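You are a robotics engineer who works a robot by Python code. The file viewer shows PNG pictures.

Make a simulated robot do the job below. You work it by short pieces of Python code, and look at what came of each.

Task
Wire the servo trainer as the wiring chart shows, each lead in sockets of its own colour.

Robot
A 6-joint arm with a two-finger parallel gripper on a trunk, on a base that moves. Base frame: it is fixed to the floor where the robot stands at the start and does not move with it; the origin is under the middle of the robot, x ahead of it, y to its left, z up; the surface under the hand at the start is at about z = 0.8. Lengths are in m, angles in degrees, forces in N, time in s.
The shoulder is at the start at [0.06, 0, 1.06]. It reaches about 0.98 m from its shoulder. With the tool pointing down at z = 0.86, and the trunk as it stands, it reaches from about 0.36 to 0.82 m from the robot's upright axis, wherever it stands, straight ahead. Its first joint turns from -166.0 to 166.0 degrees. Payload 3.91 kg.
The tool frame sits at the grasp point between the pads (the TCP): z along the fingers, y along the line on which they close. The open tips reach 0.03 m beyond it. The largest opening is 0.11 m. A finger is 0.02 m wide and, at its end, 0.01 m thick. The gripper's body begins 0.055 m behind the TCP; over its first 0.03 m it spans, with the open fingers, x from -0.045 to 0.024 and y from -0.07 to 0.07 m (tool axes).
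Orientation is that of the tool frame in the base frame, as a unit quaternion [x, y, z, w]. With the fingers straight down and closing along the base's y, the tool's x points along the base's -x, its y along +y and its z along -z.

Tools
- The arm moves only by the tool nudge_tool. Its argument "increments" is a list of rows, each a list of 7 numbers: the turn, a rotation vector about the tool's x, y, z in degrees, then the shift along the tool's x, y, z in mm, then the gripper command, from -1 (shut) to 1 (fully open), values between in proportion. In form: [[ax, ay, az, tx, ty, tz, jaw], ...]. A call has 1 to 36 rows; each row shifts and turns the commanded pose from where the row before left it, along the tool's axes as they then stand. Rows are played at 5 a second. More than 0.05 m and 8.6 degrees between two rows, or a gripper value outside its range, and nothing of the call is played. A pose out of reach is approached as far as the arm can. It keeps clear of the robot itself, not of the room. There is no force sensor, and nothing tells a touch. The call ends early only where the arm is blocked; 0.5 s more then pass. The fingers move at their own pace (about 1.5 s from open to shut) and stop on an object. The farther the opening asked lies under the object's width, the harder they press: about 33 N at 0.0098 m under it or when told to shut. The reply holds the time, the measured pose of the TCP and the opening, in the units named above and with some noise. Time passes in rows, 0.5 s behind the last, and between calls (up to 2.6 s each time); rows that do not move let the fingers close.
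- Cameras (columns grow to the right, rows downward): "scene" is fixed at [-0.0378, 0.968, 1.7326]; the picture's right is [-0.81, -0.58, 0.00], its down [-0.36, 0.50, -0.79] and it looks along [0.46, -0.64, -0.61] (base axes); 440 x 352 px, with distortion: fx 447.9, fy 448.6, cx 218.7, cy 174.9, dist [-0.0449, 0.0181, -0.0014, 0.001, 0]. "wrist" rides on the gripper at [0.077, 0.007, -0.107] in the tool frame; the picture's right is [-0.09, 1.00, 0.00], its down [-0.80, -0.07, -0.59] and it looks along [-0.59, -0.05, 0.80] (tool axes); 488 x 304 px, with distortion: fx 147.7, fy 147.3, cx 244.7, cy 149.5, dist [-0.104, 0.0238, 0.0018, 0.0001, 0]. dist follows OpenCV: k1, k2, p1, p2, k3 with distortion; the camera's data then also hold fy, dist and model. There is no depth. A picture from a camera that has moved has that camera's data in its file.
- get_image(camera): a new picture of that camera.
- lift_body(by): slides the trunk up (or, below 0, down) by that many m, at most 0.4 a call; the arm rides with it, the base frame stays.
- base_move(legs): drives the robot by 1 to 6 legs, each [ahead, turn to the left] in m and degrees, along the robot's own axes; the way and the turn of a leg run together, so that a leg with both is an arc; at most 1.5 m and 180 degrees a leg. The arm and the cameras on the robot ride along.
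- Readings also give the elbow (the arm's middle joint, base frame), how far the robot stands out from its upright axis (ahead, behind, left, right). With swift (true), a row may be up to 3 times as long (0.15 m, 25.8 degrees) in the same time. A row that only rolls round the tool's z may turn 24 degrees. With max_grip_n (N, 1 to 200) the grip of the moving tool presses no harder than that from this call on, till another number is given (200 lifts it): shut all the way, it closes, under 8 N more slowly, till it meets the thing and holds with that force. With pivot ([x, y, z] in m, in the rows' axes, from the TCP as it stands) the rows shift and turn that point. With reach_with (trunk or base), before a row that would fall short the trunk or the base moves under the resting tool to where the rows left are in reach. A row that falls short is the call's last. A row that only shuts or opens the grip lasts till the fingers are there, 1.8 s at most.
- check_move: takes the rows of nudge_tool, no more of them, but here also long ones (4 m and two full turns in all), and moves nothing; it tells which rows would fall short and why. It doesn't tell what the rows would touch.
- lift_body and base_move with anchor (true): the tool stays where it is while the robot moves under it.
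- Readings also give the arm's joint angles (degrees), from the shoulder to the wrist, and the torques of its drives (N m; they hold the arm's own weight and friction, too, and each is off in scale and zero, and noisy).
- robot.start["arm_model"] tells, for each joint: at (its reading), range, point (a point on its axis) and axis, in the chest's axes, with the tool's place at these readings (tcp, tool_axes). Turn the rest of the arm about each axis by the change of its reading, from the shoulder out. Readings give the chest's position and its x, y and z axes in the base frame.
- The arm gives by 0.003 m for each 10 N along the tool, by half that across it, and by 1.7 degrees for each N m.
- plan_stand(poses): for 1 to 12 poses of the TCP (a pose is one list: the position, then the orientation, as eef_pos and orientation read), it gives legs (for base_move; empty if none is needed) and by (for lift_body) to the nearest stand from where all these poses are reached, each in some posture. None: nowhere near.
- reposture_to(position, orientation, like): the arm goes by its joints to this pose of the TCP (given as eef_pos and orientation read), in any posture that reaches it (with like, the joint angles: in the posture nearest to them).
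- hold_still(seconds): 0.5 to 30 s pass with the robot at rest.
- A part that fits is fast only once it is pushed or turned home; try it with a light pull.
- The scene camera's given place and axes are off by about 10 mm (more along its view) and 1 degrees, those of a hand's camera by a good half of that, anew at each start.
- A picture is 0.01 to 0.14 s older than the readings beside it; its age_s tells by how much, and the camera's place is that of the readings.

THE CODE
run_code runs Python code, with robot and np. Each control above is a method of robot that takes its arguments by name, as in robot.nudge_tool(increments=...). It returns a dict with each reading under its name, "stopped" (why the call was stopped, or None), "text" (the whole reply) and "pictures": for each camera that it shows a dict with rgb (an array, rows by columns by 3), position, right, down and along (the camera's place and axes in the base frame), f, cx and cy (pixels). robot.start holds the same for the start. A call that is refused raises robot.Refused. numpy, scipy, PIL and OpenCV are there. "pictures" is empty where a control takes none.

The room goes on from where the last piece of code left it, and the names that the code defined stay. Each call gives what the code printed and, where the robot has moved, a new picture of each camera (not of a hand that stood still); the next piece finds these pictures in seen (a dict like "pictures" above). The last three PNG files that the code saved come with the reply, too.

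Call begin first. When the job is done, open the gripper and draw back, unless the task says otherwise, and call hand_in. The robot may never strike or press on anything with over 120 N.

Request:
begin()

```text
The code runs in /workdir/runs/start0.
time_s: 0.0
eef_pos: [0.4091, -0.2669, 1.0701]
orientation: [0.001, 1.0, 0.0, 0.0]
opening: 0.11
joint angles: [37.4, 10.3, 0.0, 112.9, 0.0, 56.8, -37.4]
joint torques: [-1.21, -11.78, 0.53, -8.85, 0.2, -0.12, 0.03]
elbow: [0.1489, -0.0675, 1.4474]
trunk travel left (down, up): [-0.485, 0.125]
robot x, y, heading: [-0.0004, 0.0033, 0.4]
stands out: [0.467, 0.26, 0.263, 0.337]
chest position: [0.0009, 0.0001, 1.0604]
chest axes: [[1.0, 0.0, -0.0001], [0.0, 1.0, 0.0], [0.0001, 0.0, 1.0]]
at 0 s; pictures: scene, wrist
```

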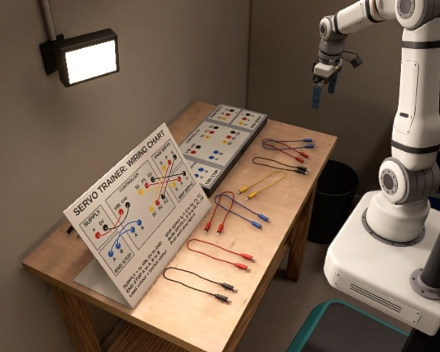

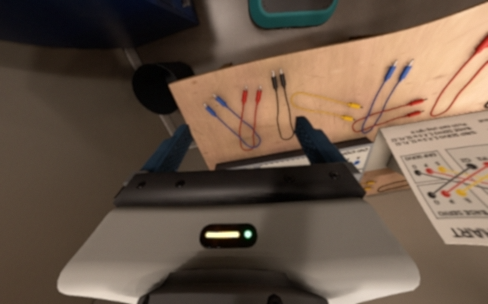

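```python
import numpy as np, cv2
from PIL import Image
s=robot.start
for k,v in s.items():
    if k!='pictures': print(k, v)
for k,v in s['pictures'].items():
    print(k,{a:b for a,b in v.items() if a!='rgb'})
def up(img,name,f=3,box=None):
    if box is not None:
        img=img[box[1]:box[3],box[0]:box[2]]
    im=cv2.resize(img,None,fx=f,fy=f,interpolation=cv2.INTER_CUBIC)
    Image.fromarray(im).save(name)
up(s['pictures']['scene']['rgb'],'a.png',4,(20,80,350,352))
up(s['pictures']['wrist']['rgb'],'b.png',3)
```

```text
stopped None
text time_s: 0.0
eef_pos: [0.4091, -0.2669, 1.0701]
orientation: [0.001, 1.0, 0.0, 0.0]
opening: 0.11
joint angles: [37.4, 10.3, 0.0, 112.9, 0.0, 56.8, -37.4]
joint torques: [-1.21, -11.78, 0.53, -8.85, 0.2, -0.12, 0.03]
elbow: [0.1489, -0.0675, 1.4474]
trunk travel left (down, up): [-0.485, 0.125]
robot x, y, heading: [-0.0004, 0.0033, 0.4]
stands out: [0.467, 0.26, 0.263, 0.337]
chest position: [0.0009, 0.0001, 1.0604]
chest axes: [[1.0, 0.0, -0.0001], [0.0, 1.0, 0.0], [0.0001, 0.0, 1.0]]
time_s 0.0
eef_pos [0.4091, -0.2669, 1.0701]
orientation [0.001, 1.0, 0.0, 0.0]
opening 0.11
joint angles [37.4, 10.3, 0.0, 112.9, 0.0, 56.8, -37.4]
joint torques [-1.21, -11.78, 0.53, -8.85, 0.2, -0.12, 0.03]
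elbow [0.1489, -0.0675, 1.4474]
trunk travel left (down, up) [-0.485, 0.125]
robot x, y, heading [-0.0004, 0.0033, 0.4]
stands out [0.467, 0.26, 0.263, 0.337]
chest position [0.0009, 0.0001, 1.0604]
chest axes [[1.0, 0.0, -0.0001], [0.0, 1.0, 0.0], [0.0001, 0.0, 1.0]]
arm_model {'at': [37.45, 10.34, 0.0, 112.9, 0.0, 56.76, -37.45], 'range': [[-164.0, 164.0], [-84.0, 118.0], [0.0, 0.0], [2.0, 147.0], [-164.0, 164.0], [-115.0, 115.0], [-172.0, 172.0]], 'point': [[0.0599, 0.0, -0.1598], [0.0599, 0.0, 0.0002], [0.077, -0.0131, 0.1182], [0.1464, -0.0663, 0.3869], [0.2415, -0.1391, 0.3536], [0.4086, -0.267, 0.2157], [0.4086, -0.267, 0.1457]], 'axis': [[0.0001, 0.0, -1.0], [0.608, 0.7939, 0.0], [0.0, 0.0, 0.0], [0.608, 0.7939, 0.0], [0.664, -0.5085, -0.5482], [0.608, 0.7939, 0.0], [0.0, 0.0, -1.0]], 'slides': [False, False, False, False, False, False, False], 'tcp': [0.4086, -0.267, 0.0107], 'tool_axes': [[-1.0, 0.0, 0.0], [0.0, 1.0, 0.0], [0.0, 0.0, -1.0]]}
scene {'position': array([-0.0378,  0.968 ,  1.7326]), 'right': array([-0.8127, -0.5827,  0.    ]), 'down': array([-0.3575,  0.4987, -0.7896]), 'along': array([ 0.4601, -0.6418, -0.6136]), 'f': 447.9, 'cx': 218.7, 'cy': 174.9, 'fy': 448.6, 'dist': array([-0.0449,  0.0181, -0.0014,  0.001 ,  0.    ]), 'model': 'radial', 'age_s': 0.039}
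wrist {'position': array([ 0.331 , -0.2604,  1.1766]), 'right': array([ 8.660e-02,  9.962e-01, -5.000e-04]), 'down': array([ 0.8008, -0.0693,  0.5949]), 'along': array([ 0.5927, -0.0519, -0.8038]), 'f': 147.7, 'cx': 244.7, 'cy': 149.5, 'fy': 147.3, 'dist': array([-1.04e-01,  2.38e-02,  1.80e-03,  1.00e-04,  0.00e+00]), 'model': 'radial', 'age_s': 0.037}
at 0 s; pictures: a.png, b.png
```

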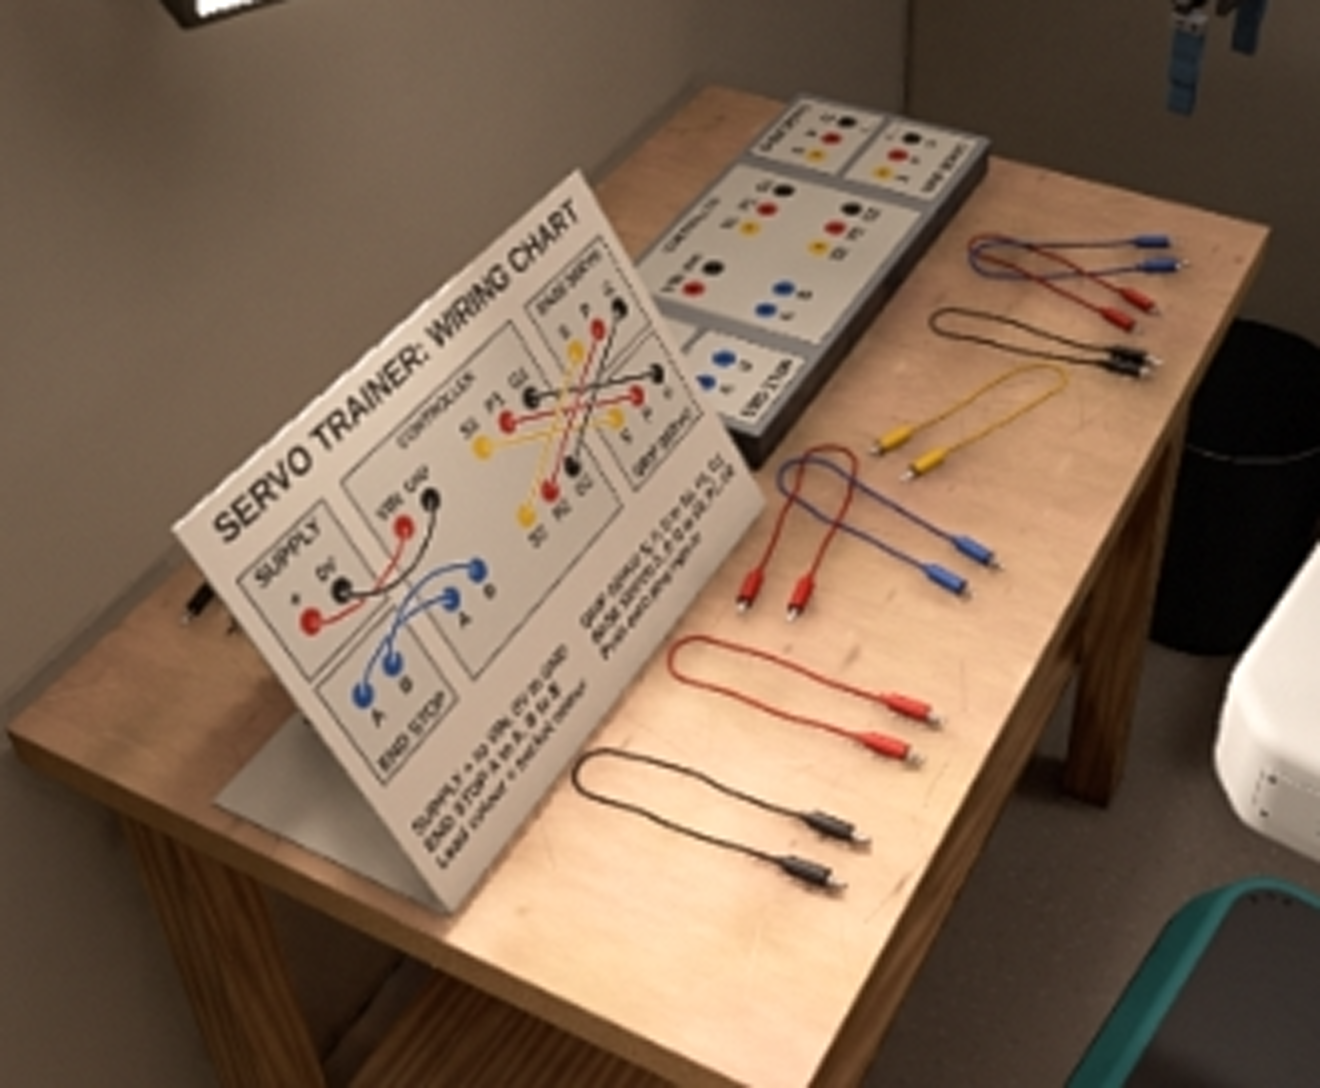

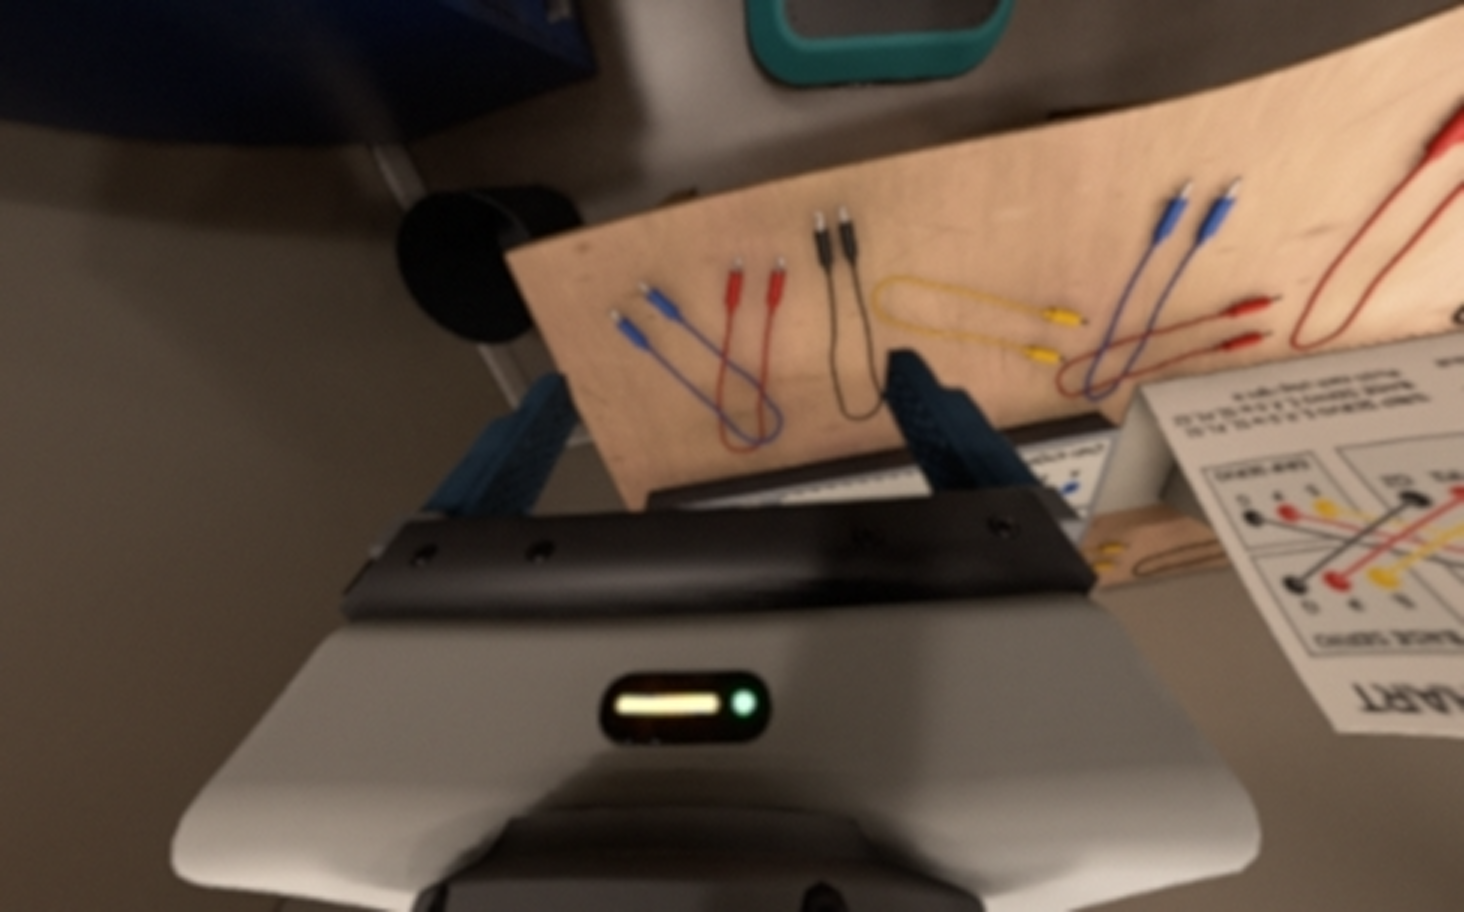

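```python
import time
from scipy.spatial.transform import Rotation as Rot, Slerp
def camR(p): return np.array([p['right'],p['down'],p['along']]).T
def Kof(p): return np.array([[p['f'],0,p['cx']],[0,p['fy'],p['cy']],[0,0,1.]])
def distort(x,y,d):
    r2=x*x+y*y; k=1+d[0]*r2+d[1]*r2*r2+d[4]*r2**3
    return x*k+2*d[2]*x*y+d[3]*(r2+2*x*x), y*k+d[2]*(r2+2*y*y)+2*d[3]*x*y
def proj(p,P):
    P=np.asarray(P,float); Q=(P-p['position'])@camR(p)
    z=np.where(Q[...,2]>1e-4,Q[...,2],np.nan)
    x,y=distort(Q[...,0]/z,Q[...,1]/z,p['dist'])
    return np.stack([x*p['f']+p['cx'],y*p['fy']+p['cy']],-1)
def ray(p,uv):
    uv=np.asarray(uv,float)
    xd=(uv[...,0]-p['cx'])/p['f']; yd=(uv[...,1]-p['cy'])/p['fy']
    x,y=xd.copy(),yd.copy()
    for i in range(60):
        a,b=distort(x,y,p['dist']); x=x+0.7*(xd-a); y=y+0.7*(yd-b)
    v=np.stack([x,y,np.ones_like(x)],-1)@camR(p).T
    return v/np.linalg.norm(v,axis=-1,keepdims=True)
def onz(p,uv,z):
    v=ray(p,uv); t=(z-p['position'][2])/v[...,2]
    return p['position']+v*t[...,None]
def ortho(p,x0,x1,y0,y1,z,res=0.001):
    # up = +x, left = +y
    xs=np.arange(x1,x0,-res); ys=np.arange(y1,y0,-res)
    X,Y=np.meshgrid(xs,ys,indexing='ij')
    uv=proj(p,np.stack([X,Y,np.full_like(X,z)],-1)); uv=np.nan_to_num(uv,nan=-10).astype(np.float32)
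    im=cv2.remap(p['rgb'],uv[...,0],uv[...,1],cv2.INTER_CUBIC)
    return im
def grid(im,x0,x1,y0,y1,res,step=0.05):
    im=im.copy()
    for x in np.arange(np.ceil(x0/step)*step,x1,step):
        r=int(round((x1-x)/res)); cv2.line(im,(0,r),(12,r),(0,255,0),1); cv2.putText(im,'%.2f'%x,(14,r+4),0,0.4,(0,255,0),1)
        for y in np.arange(np.ceil(y0/step)*step,y1,step):
            c=int(round((y1-y)/res)); cv2.drawMarker(im,(c,r),(0,255,0),cv2.MARKER_CROSS,5,1)
    for y in np.arange(np.ceil(y0/step)*step,y1,step):
        c=int(round((y1-y)/res)); cv2.putText(im,'%.2f'%y,(c-16,12),0,0.4,(0,255,0),1)
    return im
def save(im,n): Image.fromarray(np.ascontiguousarray(im)).save(n)
b=(0.2,1.05,-0.6,0.7)
save(grid(ortho(s['pictures']['scene'],*b,0.8),*b,0.001,0.1),'a.png')
save(grid(ortho(s['pictures']['wrist'],*b,0.8),*b,0.001,0.1),'b.png')
```

```text
at 0 s; pictures: a.png, b.png
```

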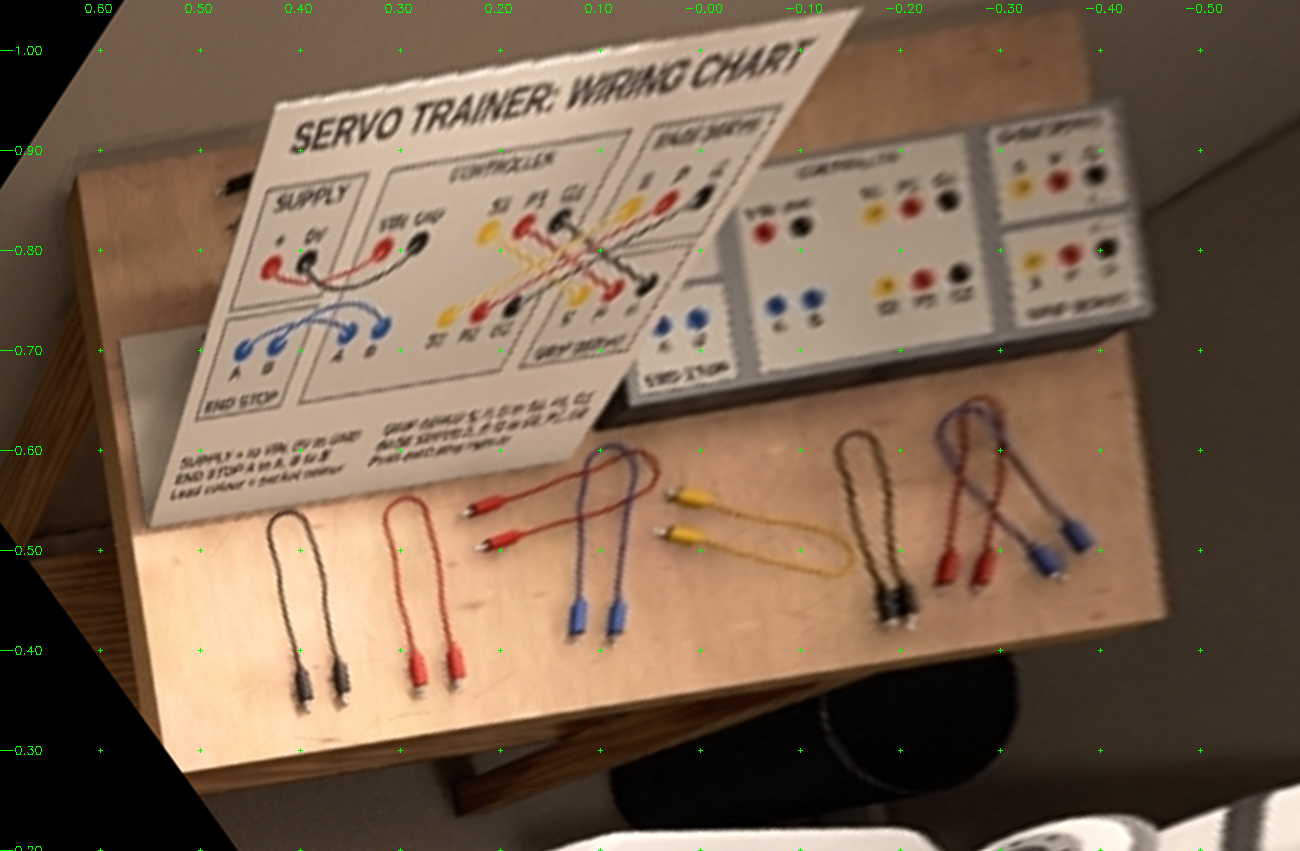

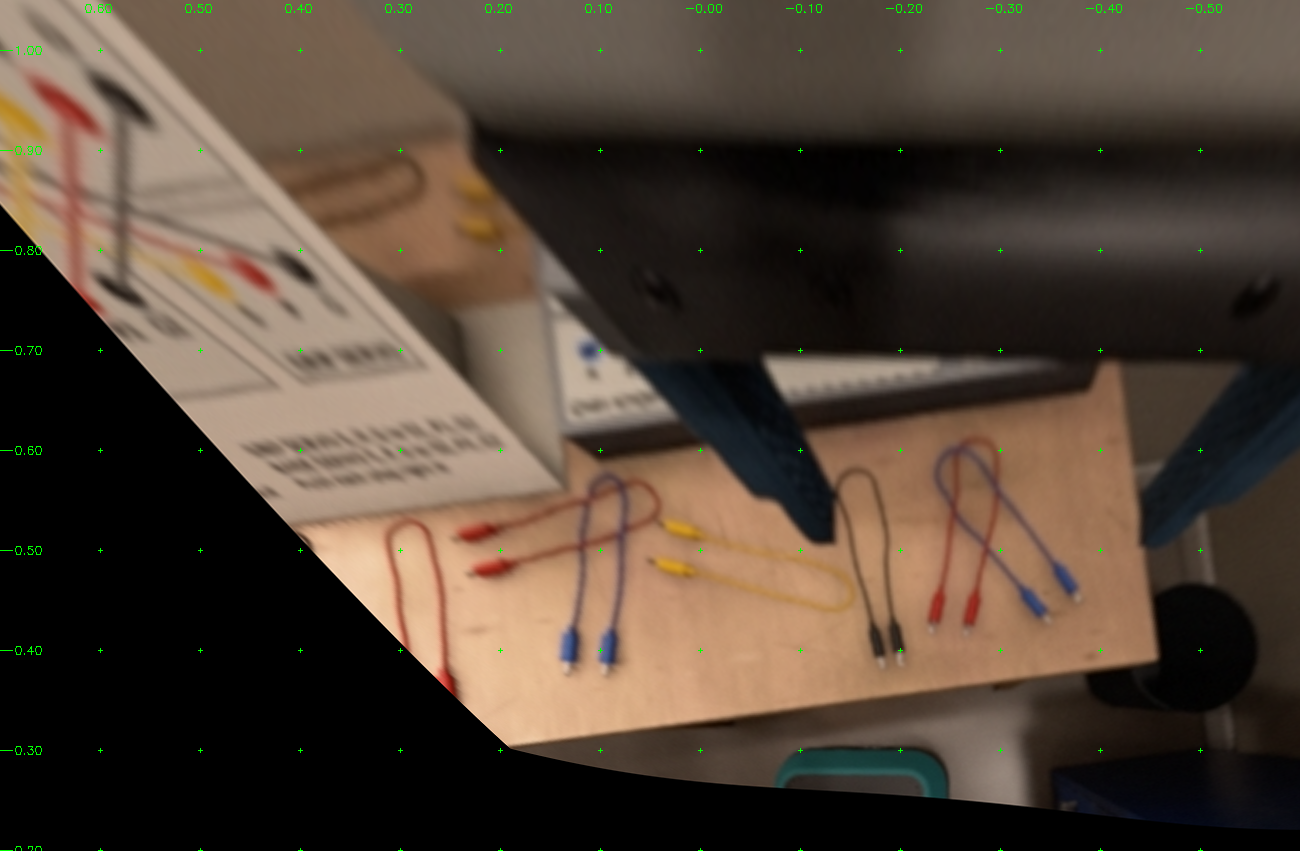

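```python
def tri(obs):
    A=np.zeros((3,3)); b=np.zeros(3)
    for p,uv in obs:
        v=ray(p,np.array(uv,float)); M=np.eye(3)-np.outer(v,v); A+=M; b+=M@p['position']
    X=np.linalg.solve(A,b)
    return X,[np.round(proj(p,X)-np.array(uv),1) for p,uv in obs]
S0=s['pictures']['scene'];W0=s['pictures']['wrist']
print('chart top right',tri([(S0,(20+578/4,80+170/4)),(W0,(1337/3,730/3))]))
print('chart bottom right',tri([(S0,(20+765/4,80+500/4)),(W0,(1140/3,385/3))]))
print('table corner',tri([(S0,(20+1270/4,80+230/4)),(W0,(505/3,255/3))]))
class St: pass
st=St()
st.p=np.array(s['eef_pos']); st.R=Rot.from_quat(s['orientation']); st.jaw=1.0; st.last=s
def upd(r):
    st.last=r
    return r
def meas(r=None):
    r=r or st.last
    return np.array(r['eef_pos']),Rot.from_quat(r['orientation'])
def sync():
    st.p,st.R=meas()
def rows_to(p0,R0,p1,R1,jaw,step=0.04,astep=8.0,minrows=1):
    d=np.linalg.norm(p1-p0); rv=(R0.inv()*R1).as_rotvec(); a=np.degrees(np.linalg.norm(rv))
    n=max(minrows,int(np.ceil(d/step-1e-9)),int(np.ceil(a/astep-1e-9)))
    rows=[];R=R0
    for i in range(n):
        t=R.inv().apply((p1-p0)/n)*1000
        rows.append(list(np.degrees(rv/n))+list(t)+[jaw]); R=R*Rot.from_rotvec(rv/n)
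    return [[float(x) for x in r] for r in rows]
def show(r=None):
    r=r or st.last
    p,R=meas(r)
    print('t',r['time_s'],'pos',p,'err mm',np.round((p-st.p)*1000,1),'rot err',np.round(np.degrees((R*st.R.inv()).as_rotvec()),2),'open',r['opening'],'q',r['joint angles'],'stopped',r['stopped'])
def goto(p=None,R=None,jaw=None,step=0.04,astep=8.0,v=True,minrows=1,**kw):
    p=st.p if p is None else np.array(p,float); R=st.R if R is None else R
    if jaw is not None: st.jaw=jaw
    rows=rows_to(st.p,st.R,p,R,st.jaw,step,astep,minrows)
    for i in range(0,len(rows),36):
        r=upd(robot.nudge_tool(increments=rows[i:i+36],**kw))
        if r['stopped']:
            print('STOPPED',r['text']); sync(); raise RuntimeError('stopped')
    st.p=p.copy(); st.R=R
    if v: show()
    return r
def Rdown(yaw=0,tilt=0):
    # yaw 0: tool x = -X. tilt>0: tool z leans away from camera side (camera goes down) ; tilt<0: camera goes up
    return Rot.from_euler('z',yaw,degrees=True)*Rot.from_quat([0,1,0,0])*Rot.from_euler('y',-tilt,degrees=True)
print(Rdown(0,30).as_matrix())
r=goto([0.62,-0.2,1.03],Rdown(0,0))
print(r['text']); print(r['pictures'].keys())
r=robot.get_image(camera='wrist'); print(r['text'])
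```

```text
chart top right (array([0.72500774, 0.16665907, 1.06366395]), [array([0.6, 1.8]), array([1.2, 2.8])])
chart bottom right (array([0.57332603, 0.14065975, 0.80512977]), [array([2.7, 2.8]), array([0.2, 3.9])])
table corner (array([ 0.40608058, -0.44407054,  0.81368269]), [array([4.5, 0.7]), array([4.2, 6.2])])
[[-0.8660254  0.         0.5      ]
 [ 0.         1.         0.       ]
 [-0.5        0.        -0.8660254]]
t 1.7 pos [ 0.6203 -0.1993  1.0285] err mm [ 0.3  0.7 -1.5] rot err [0.   0.23 0.  ] open 0.11 q [19.6, 33.4, 0.0, 84.4, -0.1, 62.4, -19.5] stopped None
time_s: 1.7
eef_pos: [0.6203, -0.1993, 1.0285]
orientation: [0.0, 1.0, 0.0, -0.002]
opening: 0.11
joint angles: [19.6, 33.4, 0.0, 84.4, -0.1, 62.4, -19.5]
joint torques: [-0.95, -19.04, 0.37, -8.92, 0.29, -0.21, 0.01]
elbow: [0.2987, -0.0828, 1.3725]
joints allow a turn about the tool's z of: [190.0, -150.0]
trunk travel left (down, up): [-0.485, 0.125]
robot x, y, heading: [-0.0004, 0.0033, 0.4]
stands out: [0.674, 0.26, 0.263, 0.27]
chest position: [0.0006, 0.0001, 1.0604]
chest axes: [[1.0, 0.0, 0.0002], [0.0, 1.0, 0.0], [-0.0002, 0.0, 1.0]]
dict_keys([])
taken
at 2 s; pictures: scene, wrist
```

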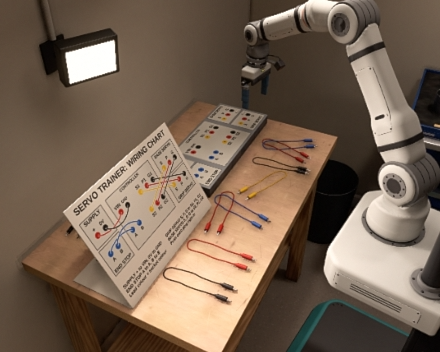

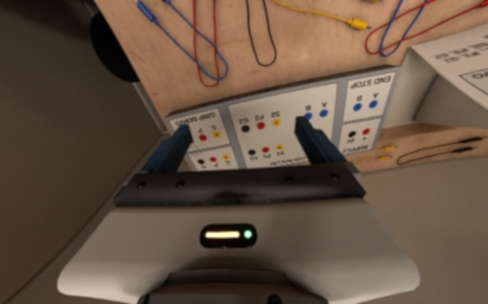

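```python
print(r.keys()); print({a:b for a,b in r['pictures']['wrist'].items() if a!='rgb'})
shots=[]
def snap(cam='wrist',keep=True):
    g=robot.get_image(camera=cam); p=dict(g['pictures'][cam])
    p['tp'],p['tR']=meas(); p['cp'],p['cR']=st.p.copy(),st.R; p['open']=st.last['opening']; p['q']=st.last['joint angles']
    if keep and cam=='wrist': shots.append(p); p['id']=len(shots)-1
    return p
def mount(p):
    return p['tR'].inv().apply(p['position']-p['tp']), p['tR'].inv().as_matrix()@camR(p)
p=snap(); print(mount(p))
for i in range(3):
    upd(robot.hold_still(seconds=0.5)); show(); p=snap(keep=False); print(p['position'],p['along'],mount(p)[0])
goto([0.72,-0.15,0.95],Rdown(0,0)); p=snap(); up(p['rgb'],'a.png',3)
goto([0.74,-0.15,0.95],Rdown(0,-20)); p=snap(); up(p['rgb'],'b.png',3)
```

```text
dict_keys(['stopped', 'text', 'taken', 'pictures'])
{'position': array([ 0.5434, -0.1931,  1.1355]), 'right': array([8.830e-02, 9.961e-01, 6.000e-04]), 'down': array([ 0.8026, -0.0715,  0.5922]), 'along': array([ 0.5899, -0.0518, -0.8058]), 'f': 147.7, 'cx': 244.7, 'cy': 149.5, 'fy': 147.3, 'dist': array([-1.04e-01,  2.38e-02,  1.80e-03,  1.00e-04,  0.00e+00]), 'model': 'radial', 'age_s': 0.037}
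(array([ 0.07732738,  0.0062    , -0.10669155]), array([[-8.82968936e-02, -8.00224789e-01, -5.93118468e-01],
       [ 9.96100000e-01, -7.15000000e-02, -5.18000000e-02],
       [-9.53193787e-04, -5.95405650e-01,  8.03433963e-01]]))
t 2.2 pos [ 0.6201 -0.1997  1.0285] err mm [ 0.1  0.3 -1.5] rot err [0. 0. 0.] open 0.11 q [19.7, 33.2, 0.0, 84.6, 0.0, 62.1, -19.7] stopped None
[ 0.5439 -0.1935  1.1366] [ 0.5927 -0.0522 -0.8037] [ 0.0762  0.0062 -0.1081]
t 2.7 pos [ 0.62   -0.1997  1.0284] err mm [ 0.   0.3 -1.6] rot err [0. 0. 0.] open 0.11 q [19.7, 33.2, 0.0, 84.6, 0.0, 62.1, -19.7] stopped None
[ 0.5438 -0.1935  1.1365] [ 0.5927 -0.0521 -0.8037] [ 0.0762  0.0062 -0.1081]
t 3.2 pos [ 0.62   -0.1997  1.0284] err mm [ 0.   0.3 -1.6] rot err [0. 0. 0.] open 0.11 q [19.7, 33.2, 0.0, 84.6, 0.0, 62.1, -19.7] stopped None
[ 0.5438 -0.1935  1.1365] [ 0.5927 -0.0521 -0.8037] [ 0.0762  0.0062 -0.1081]
t 4.5 pos [ 0.7164 -0.1477  0.9529] err mm [-3.6  2.3  2.9] rot err [0.   0.11 0.  ] open 0.11 q [12.8, 49.2, 0.0, 68.0, -0.1, 62.9, -12.7] stopped None
t 5.6 pos [ 0.7374 -0.1489  0.9519] err mm [-2.6  1.1  1.9] rot err [ 0.   -0.08  0.  ] open 0.11 q [11.3, 71.1, 0.0, 26.2, -3.9, 102.3, -11.4] stopped None
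at 6 s; pictures: scene, wrist, a.png, b.png
```

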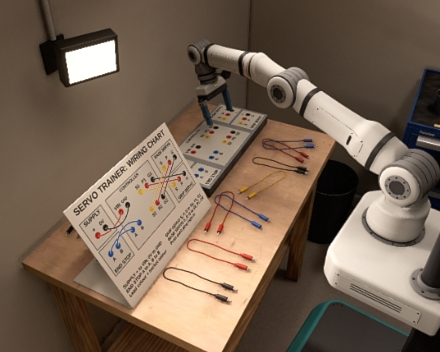

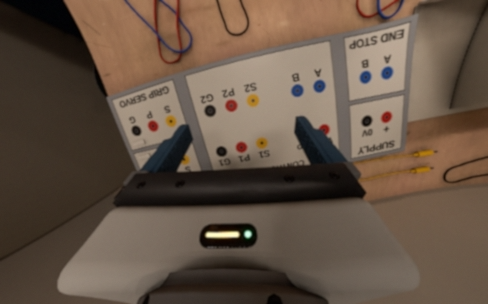

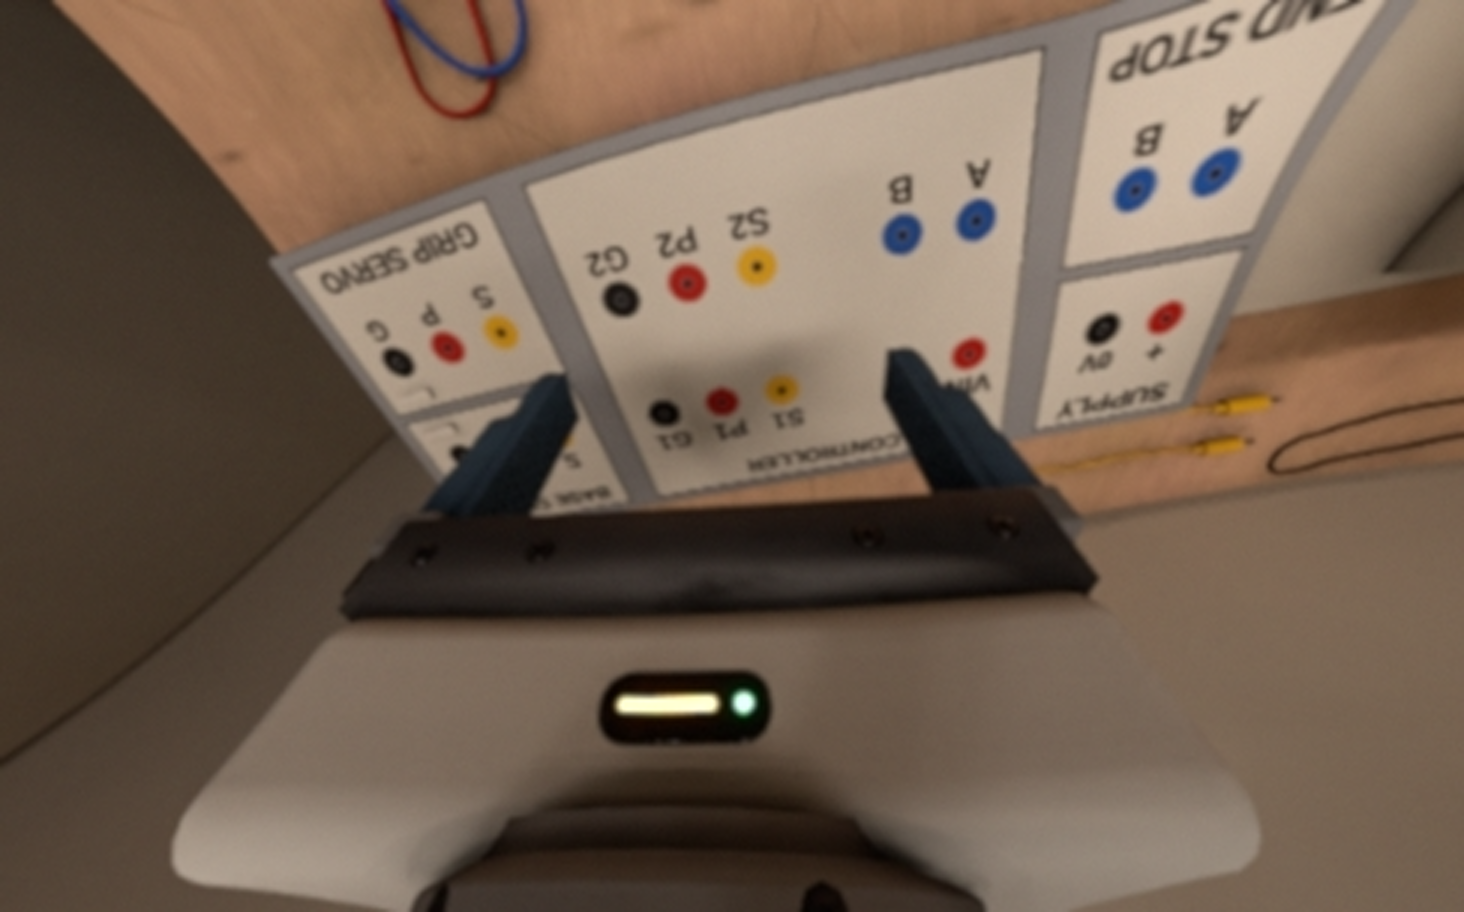

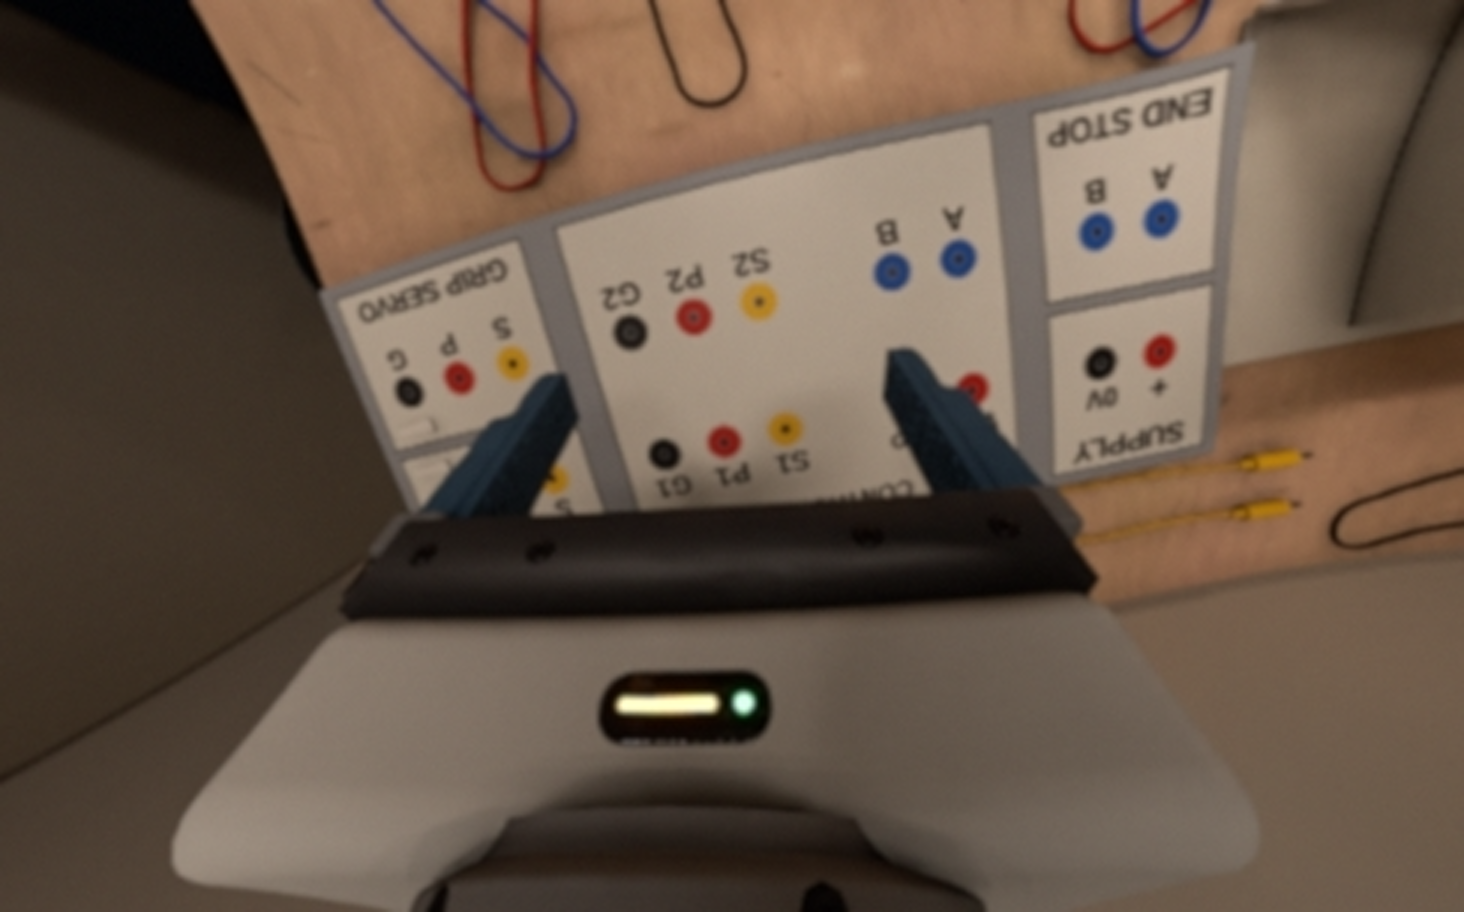

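```python
def settle(t=0.6,v=True):
    upd(robot.hold_still(seconds=t))
    if v: show()
def look(p,R,t=1.0):
    goto(p,R,v=False); settle(t); q=snap(); print('   id',q['id'],'mount',np.round(mount(q)[0]*1000,1)); return q
settle(1.0); q=snap(); print(q['id'],np.round(mount(q)[0]*1000,1))
for p_,y_,t_ in [([0.76,-0.25,0.95],0,0),([0.76,-0.25,0.93],0,25),([0.76,-0.12,0.93],0,40),([0.74,-0.02,0.95],0,10),([0.74,-0.05,0.97],-40,0),([0.72,-0.1,0.97],-80,0),([0.72,-0.2,0.97],0,-10),([0.72,-0.2,0.97],45,0),([0.72,-0.15,0.97],90,0),([0.72,-0.15,0.97],90,20),([0.70,-0.15,1.02],0,0)]:
    look(p_,Rdown(y_,t_))
def sheet(ims,name,cols=3,f=1.0):
    ims=[cv2.resize(i,None,fx=f,fy=f,interpolation=cv2.INTER_CUBIC) for i in ims]
    while len(ims)%cols: ims.append(np.zeros_like(ims[0]))
    save(np.vstack([np.hstack(ims[i:i+cols]) for i in range(0,len(ims),cols)]),name)
sheet([q['rgb'][:200] for q in shots[3:]],'a.png',3)
```

```text
t 6.6 pos [ 0.7379 -0.1484  0.9498] err mm [-2.1  1.6 -0.2] rot err [ 0.   -0.08  0.  ] open 0.11 q [11.3, 71.0, 0.0, 26.6, -4.0, 102.1, -11.4] stopped None
3 [  78.4    7.7 -108. ]
t 8.6 pos [ 0.7574 -0.2511  0.9493] err mm [-2.6 -1.1 -0.7] rot err [0. 0. 0.] open 0.11 q [19.9, 63.1, 0.0, 40.7, 0.1, 76.2, -19.9] stopped None
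   id 4 mount [  76.3    6.1 -107.8]
t 10.8 pos [ 0.7597 -0.2487  0.93  ] err mm [-0.3  1.3  0. ] rot err [-0.02  0.04  0.11] open 0.11 q [22.2, 50.0, 0.0, 73.2, 16.3, 34.5, -33.9] stopped None
   id 5 mount [  77.8    5.9 -109.1]
t 13.0 pos [ 0.7594 -0.1211  0.9298] err mm [-0.6 -1.1 -0.2] rot err [-0.04  0.23  0.11] open 0.11 q [12.1, 42.5, 0.0, 94.0, 60.7, 9.0, -69.9] stopped None
   id 6 mount [  78.4    6.6 -107.6]
t 15.5 pos [ 0.737  -0.0194  0.9491] err mm [-3.   0.6 -0.9] rot err [-0.02 -0.21  0.23] open 0.11 q [1.8, 44.9, 0.0, 77.3, 0.5, 47.7, -2.4] stopped None
   id 7 mount [  75.7    5.4 -107.3]
t 18.2 pos [ 0.7392 -0.048   0.9697] err mm [-0.8  2.  -0.3] rot err [0.04 0.11 0.12] open 0.11 q [4.1, 49.3, 0.0, 64.9, 0.0, 65.8, 35.8] stopped None
   id 8 mount [  77.6    6.3 -106.9]
t 20.5 pos [ 0.7198 -0.1007  0.9708] err mm [-0.2 -0.7  0.8] rot err [0.16 0.01 0.39] open 0.11 q [8.7, 46.9, 0.0, 69.2, 0.1, 63.9, 71.0] stopped None
   id 9 mount [  76.9    5.9 -106.8]
t 24.3 pos [ 0.7194 -0.2     0.9696] err mm [-0.6  0.  -0.4] rot err [ 0.34 -0.02 -0.03] open 0.11 q [16.1, 57.7, 0.0, 49.1, -2.5, 83.0, -15.6] stopped None
   id 10 mount [  77.7    7.1 -106.9]
t 26.9 pos [ 0.7192 -0.1991  0.9713] err mm [-0.8  0.9  1.3] rot err [-0.09  0.21 -0.23] open 0.11 q [16.8, 50.7, 0.0, 62.1, 0.0, 67.3, -61.6] stopped None
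   id 11 mount [  77.2    7.8 -106.2]
t 29.4 pos [ 0.7207 -0.1501  0.9699] err mm [ 0.7 -0.1 -0.1] rot err [-0.24  0.08 -0.24] open 0.11 q [12.7, 48.6, 0.0, 66.3, -0.2, 65.2, -102.4] stopped None
   id 12 mount [  77.     8.2 -106.1]
t 31.4 pos [ 0.7197 -0.1497  0.9698] err mm [-0.3  0.3 -0.2] rot err [ 0.2  -0.06  0.32] open 0.11 q [18.5, 52.6, 0.0, 60.6, 19.8, 74.6, -115.4] stopped None
   id 13 mount [  77.7    7.7 -107.5]
t 35.3 pos [ 0.7003 -0.1499  1.0195] err mm [ 0.3  0.1 -0.5] rot err [ 0.   -0.23 -0.11] open 0.11 q [13.2, 42.7, 0.0, 69.3, 0.1, 67.8, -13.0] stopped None
   id 14 mount [  78.2    8.  -106.1]
at 35 s; pictures: scene, wrist, a.png
```

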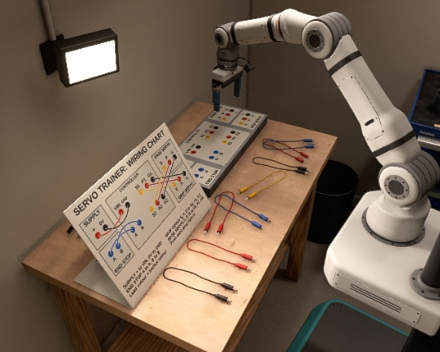

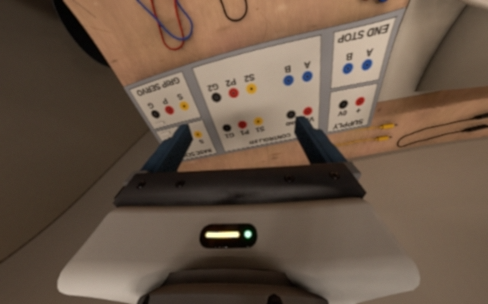

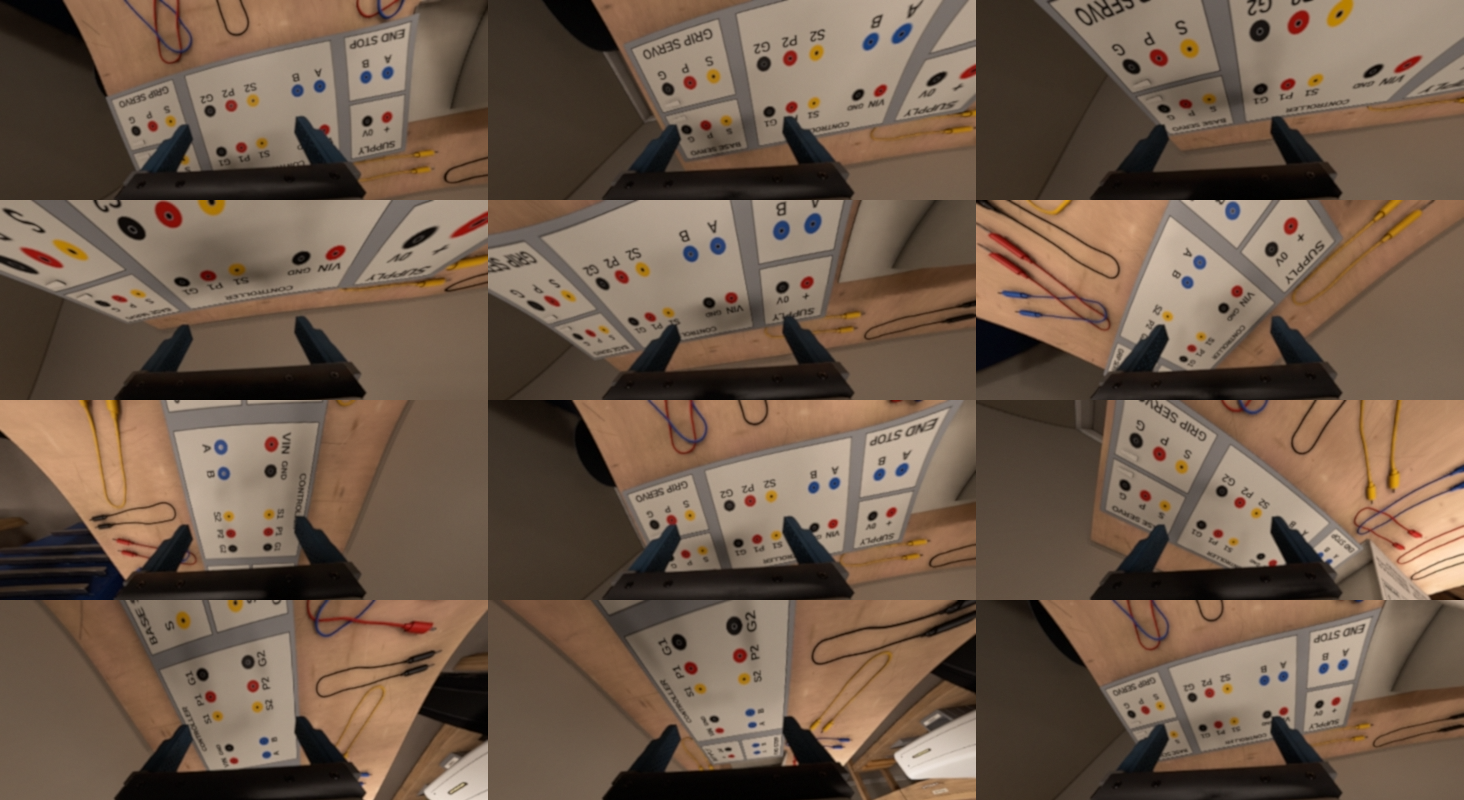

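```python
def u3(u,v,f=3): return ((u+0.5)/f-0.5,(v+0.5)/f-0.5)
print(tri([(shots[1],u3(757,266)),(shots[3],u3(759,301)),(shots[12],(721-488,0))][:2]))
q=shots[14]
for z in (0.83,):
    b=(0.55,0.95,-0.45,0.25)
    save(np.vstack([grid(ortho(shots[i],*b,z,0.001),*b,0.001) for i in (14,9,12)]),'a.png')
```

```text
(array([ 0.69185544, -0.13546821,  0.84124812]), [array([ 0.2, -0. ]), array([-0.2,  0. ])])
at 35 s; pictures: a.png
```

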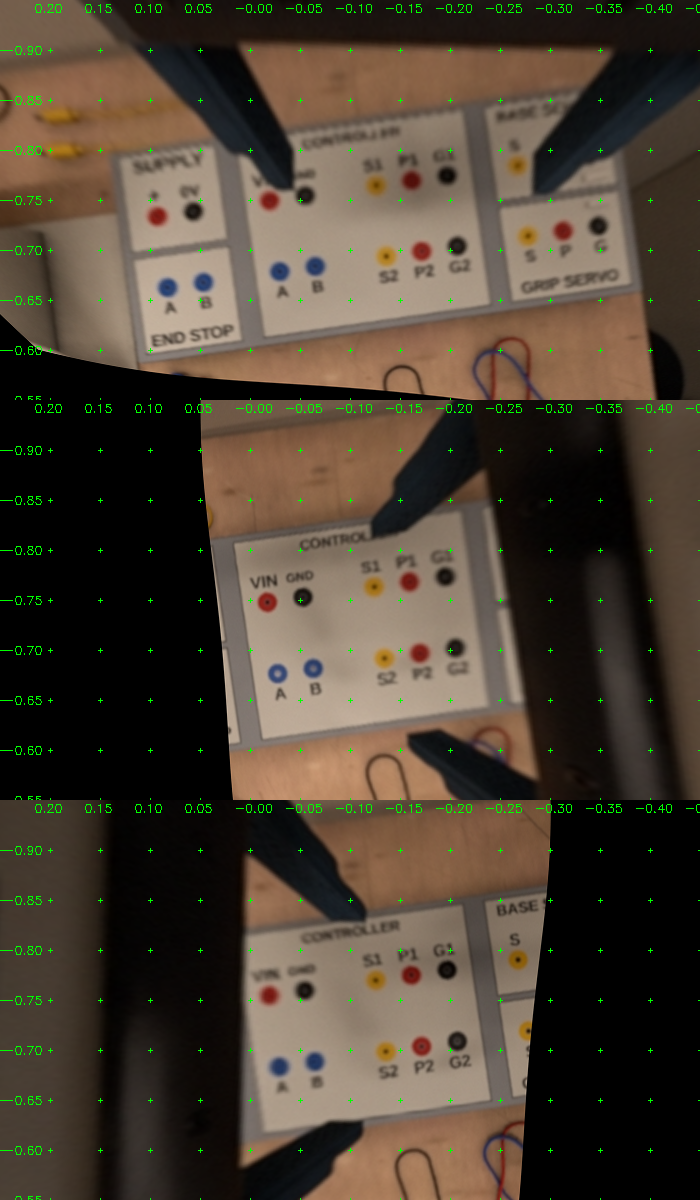

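```python
from scipy.optimize import least_squares
from scipy import ndimage as ndi
names=['EA','EB','CA','CB','S2','P2','G2','GS','GP','GG','SP','S0','VIN','GND','S1','P1','G1','BS','BP','BG']
def px(c,r_): return [0.95-r_/1000,0.25-c/1000,0.835]
sock={'EA':px(167,287),'EB':px(203,282),'CA':px(279,272),'CB':px(315,266),'S2':px(386,256),'P2':px(421,251),'G2':px(457,246),'GS':px(527,236),'GP':px(563,231),'GG':px(598,226),
'SP':px(157,216),'S0':px(193,211),'VIN':px(269,201),'GND':px(305,195),'S1':px(376,185),'P1':px(411,180),'G1':px(447,175),'BS':px(517,165),'BP':px(553,160),'BG':px(588,155)}
sock={k:np.array(v) for k,v in sock.items()}
gm=np.zeros((304,488),np.uint8)
cv2.fillPoly(gm,[np.array([[0,304],[50,270],[112,195],[125,172],[140,168],[160,138],[180,121],[192,121],[196,140],[182,168],[306,160],[292,133],[293,113],[307,113],[328,128],[350,159],[365,172],[372,200],[430,270],[440,304]])],1)
def patch(p,c,half=0.02,res=0.0004,mask=None):
    n=int(half/res); a=np.arange(-n,n+1)*res
    X,Y=np.meshgrid(c[0]-a,c[1]-a,indexing='ij')
    uv=np.nan_to_num(proj(p,np.stack([X,Y,np.full_like(X,c[2])],-1)),nan=-10).astype(np.float32)
    im=cv2.remap(p['rgb'],uv[...,0],uv[...,1],cv2.INTER_CUBIC)
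    ok=(uv[...,0]>1)&(uv[...,0]<486)&(uv[...,1]>1)&(uv[...,1]<302)
    if mask is not None: ok&=cv2.remap(mask,uv[...,0],uv[...,1],cv2.INTER_NEAREST)==0
    return im,ok,X,Y
def detect(p,c,mask=gm,rad=0.0135):
    c=c.copy()
    for it in range(4):
        im,ok,X,Y=patch(p,c,mask=mask)
        rr=np.hypot(X-c[0],Y-c[1])
        if not ok[rr<rad].all(): return None
        f=im.astype(float); ring=(rr>0.0125)&(rr<0.016)&ok
        bg=np.median(f[ring],0)
        d=1-f[...,2]/bg[2]; d2=1-f[...,0]/bg[0]; d=np.maximum(d,d2)
        hi=np.median(d[(rr>0.004)&(rr<0.007)])
        if hi<0.25 and it>0: return None
        m=(d>0.5*max(hi,0.4)); 
        m=ndi.binary_opening(ndi.binary_fill_holes(m),iterations=4)
        lab,n=ndi.label(m)
        if n==0: return None
        k=np.argmax([((lab==i+1)&(rr<0.011)).sum() for i in range(n)])+1
        m=(lab==k)&(rr<0.0135+0.004*(it==0))
        if m.sum()<50: return None
        c=np.array([X[m].mean(),Y[m].mean(),c[2]]); area=m.sum()*0.0004**2
    rad_=np.sqrt(area/np.pi)
    if not 0.0085<rad_<0.0115: return None
    return proj(p,c),rad_
obs=[]
for i in range(3,len(shots)):
    for k in names:
        d=detect(shots[i],sock[k])
        if d is not None: obs.append((i,k,d[0],d[1]))
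print(len(obs),np.median([o[3] for o in obs]))
M0=np.array([0.077,0.007,-0.107]); MR=Rot.from_matrix(np.mean([mount(q)[1] for q in shots[3:]],0))
def cam_from(p,x,src):
    q=dict(p)
    if src=='cam': pos,R=p['position'],Rot.from_matrix(camR(p))
    elif src=='eef': pos,R=p['tp']+p['tR'].apply(M0),p['tR']*MR
    elif src=='cmd': pos,R=p['cp']+p['cR'].apply(M0),p['cR']*MR
    pos=pos+R.apply(x[:3]); R=(R*Rot.from_rotvec(x[3:6])).as_matrix()
    q['position']=pos;q['right'],q['down'],q['along']=R.T
    return q
def fit(src,obs):
    def res(x):
        cams={i:cam_from(shots[i],x,src) for i in set(o[0] for o in obs)}
        P={k:np.array([x[7+2*j],x[8+2*j],x[6]]) for j,k in enumerate(names)}
        return np.concatenate([proj(cams[i],P[k])-uv for i,k,uv,_ in obs])
    x0=np.r_[np.zeros(6),0.835,np.concatenate([sock[k][:2] for k in names])]
    o=least_squares(res,x0,loss='soft_l1',f_scale=0.5,x_scale=0.001)
    e=res(o.x).reshape(-1,2)
    print(src,'rms',np.sqrt((e**2).mean()),'med',np.median(np.abs(e)),'t',np.round(o.x[:3]*1000,1),'r',np.round(np.degrees(o.x[3:6]),2),'z',o.x[6])
    return o.x,e
for src in ('eef','cmd','cam'): x,e=fit(src,obs)
for i in range(3,len(shots)):
    m=[j for j,o in enumerate(obs) if o[0]==i]; print(i,len(m),np.round(e[m].mean(0),2),np.round(e[m].std(0),2))
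```

```text
157 0.009108473457991916
eef rms 0.47233131179663673 med 0.32235492825394374 t [ 2.8  5.3 -1. ] r [-0.1   0.28 -0.77] z 0.8409750596721581
cmd rms 0.5263078293868748 med 0.28385631038688075 t [ 2.4  2.2 -1.6] r [-0.59  0.31 -0.68] z 0.8393234287983354
cam rms 0.3004653510284178 med 0.1586257450538966 t [ 3.3  2.7 -0.6] r [-0.39  0.09 -0.59] z 0.8394360965164381
3 14 [-0.8  0.2] [0.34 0.14]
4 15 [ 0.18 -0.02] [0.22 0.09]
5 13 [-0.07 -0.58] [0.3  0.07]
6 11 [-0.    0.38] [0.13 0.15]
7 20 [ 0.04 -0.23] [0.21 0.15]
8 9 [0.13 0.1 ] [0.11 0.12]
9 10 [ 0.24 -0.17] [0.07 0.1 ]
10 14 [0.08 0.05] [0.17 0.14]
11 12 [-0.19 -0.05] [0.11 0.07]
12 10 [0.09 0.19] [0.08 0.14]
13 14 [0.15 0.09] [0.14 0.19]
14 15 [-0.07  0.15] [0.1 0.1]
at 35 s; pictures: none, as the robot has not moved
```

```python
XC=x[:6].copy(); ZB=x[6]
sock={k:np.array([x[7+2*j],x[8+2*j],x[6]]) for j,k in enumerate(names)}
A=np.array([sock[k][:2] for k in names])
dv=(A[9]-A[0]+A[19]-A[10]); dv/=np.linalg.norm(dv); print('row dir',dv,np.degrees(np.arctan2(dv[1],dv[0])))
nv=np.array([-dv[1],dv[0]])
for k in names: print(k,np.round(sock[k],4),np.round((sock[k][:2]-A[0])@dv*1000,1),np.round((sock[k][:2]-A[0])@nv*1000,1))
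def cal(p): 
    q=cam_from(p,XC,'cam'); return q
def lookc(p,R,t=0.8):
    goto(p,R,v=False); settle(t,v=False); q=cal(snap()); return q
L=[]
for p_,y_,t_ in [([0.52,-0.28,0.90],0,0),([0.52,-0.10,0.90],0,0),([0.48,0.08,0.90],0,0),([0.43,0.28,0.90],0,0)]:
    L.append(lookc(p_,Rdown(y_,t_)))
show()
sheet([q['rgb'][:200] for q in L],'a.png',2,1.5)
b=(0.28,0.65,-0.45,0.5)
save(np.vstack([grid(ortho(q,*b,0.805,0.001),*b,0.001) for q in L]),'b.png')
```

```text
row dir [ 0.15074495 -0.98857269] -81.32990011861219
EA [0.6642 0.0787 0.8394] 0.0 0.0
EB [0.6695 0.044  0.8394] 35.1 -0.0
CA [ 0.6807 -0.0304  0.8394] 110.3 -0.2
CB [ 0.6859 -0.0649  0.8394] 145.2 -0.2
S2 [ 0.6964 -0.1342  0.8394] 215.3 -0.2
P2 [ 0.7018 -0.1686  0.8394] 250.2 -0.1
G2 [ 0.707  -0.2034  0.8394] 285.3 -0.2
GS [ 0.7176 -0.2727  0.8394] 355.4 -0.2
GP [ 0.7231 -0.3073  0.8394] 390.4 0.0
GG [ 0.7283 -0.3418  0.8394] 425.4 -0.0
SP [0.7333 0.0894 0.8394] -0.2 69.9
S0 [0.7385 0.0544 0.8394] 35.2 69.8
VIN [ 0.7498 -0.0198  0.8394] 110.2 69.8
GND [ 0.7552 -0.0543  0.8394] 145.1 69.9
S1 [ 0.7659 -0.1234  0.8394] 215.1 70.0
P1 [ 0.7711 -0.1581  0.8394] 250.2 70.0
G1 [ 0.7765 -0.193   0.8394] 285.5 70.0
BS [ 0.787  -0.2622  0.8394] 355.5 70.1
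BP [ 0.7925 -0.297   0.8394] 390.7 70.2
BG [ 0.7976 -0.3317  0.8394] 425.8 70.0
t 44.7 pos [0.4258 0.2788 0.9017] err mm [-4.2 -1.2  1.7] rot err [ 0.   -0.23 -0.11] open 0.11 q [-37.3, 28.3, 0.0, 118.1, -0.1, 33.5, 37.6] stopped None
at 45 s; pictures: scene, wrist, a.png, b.png
```

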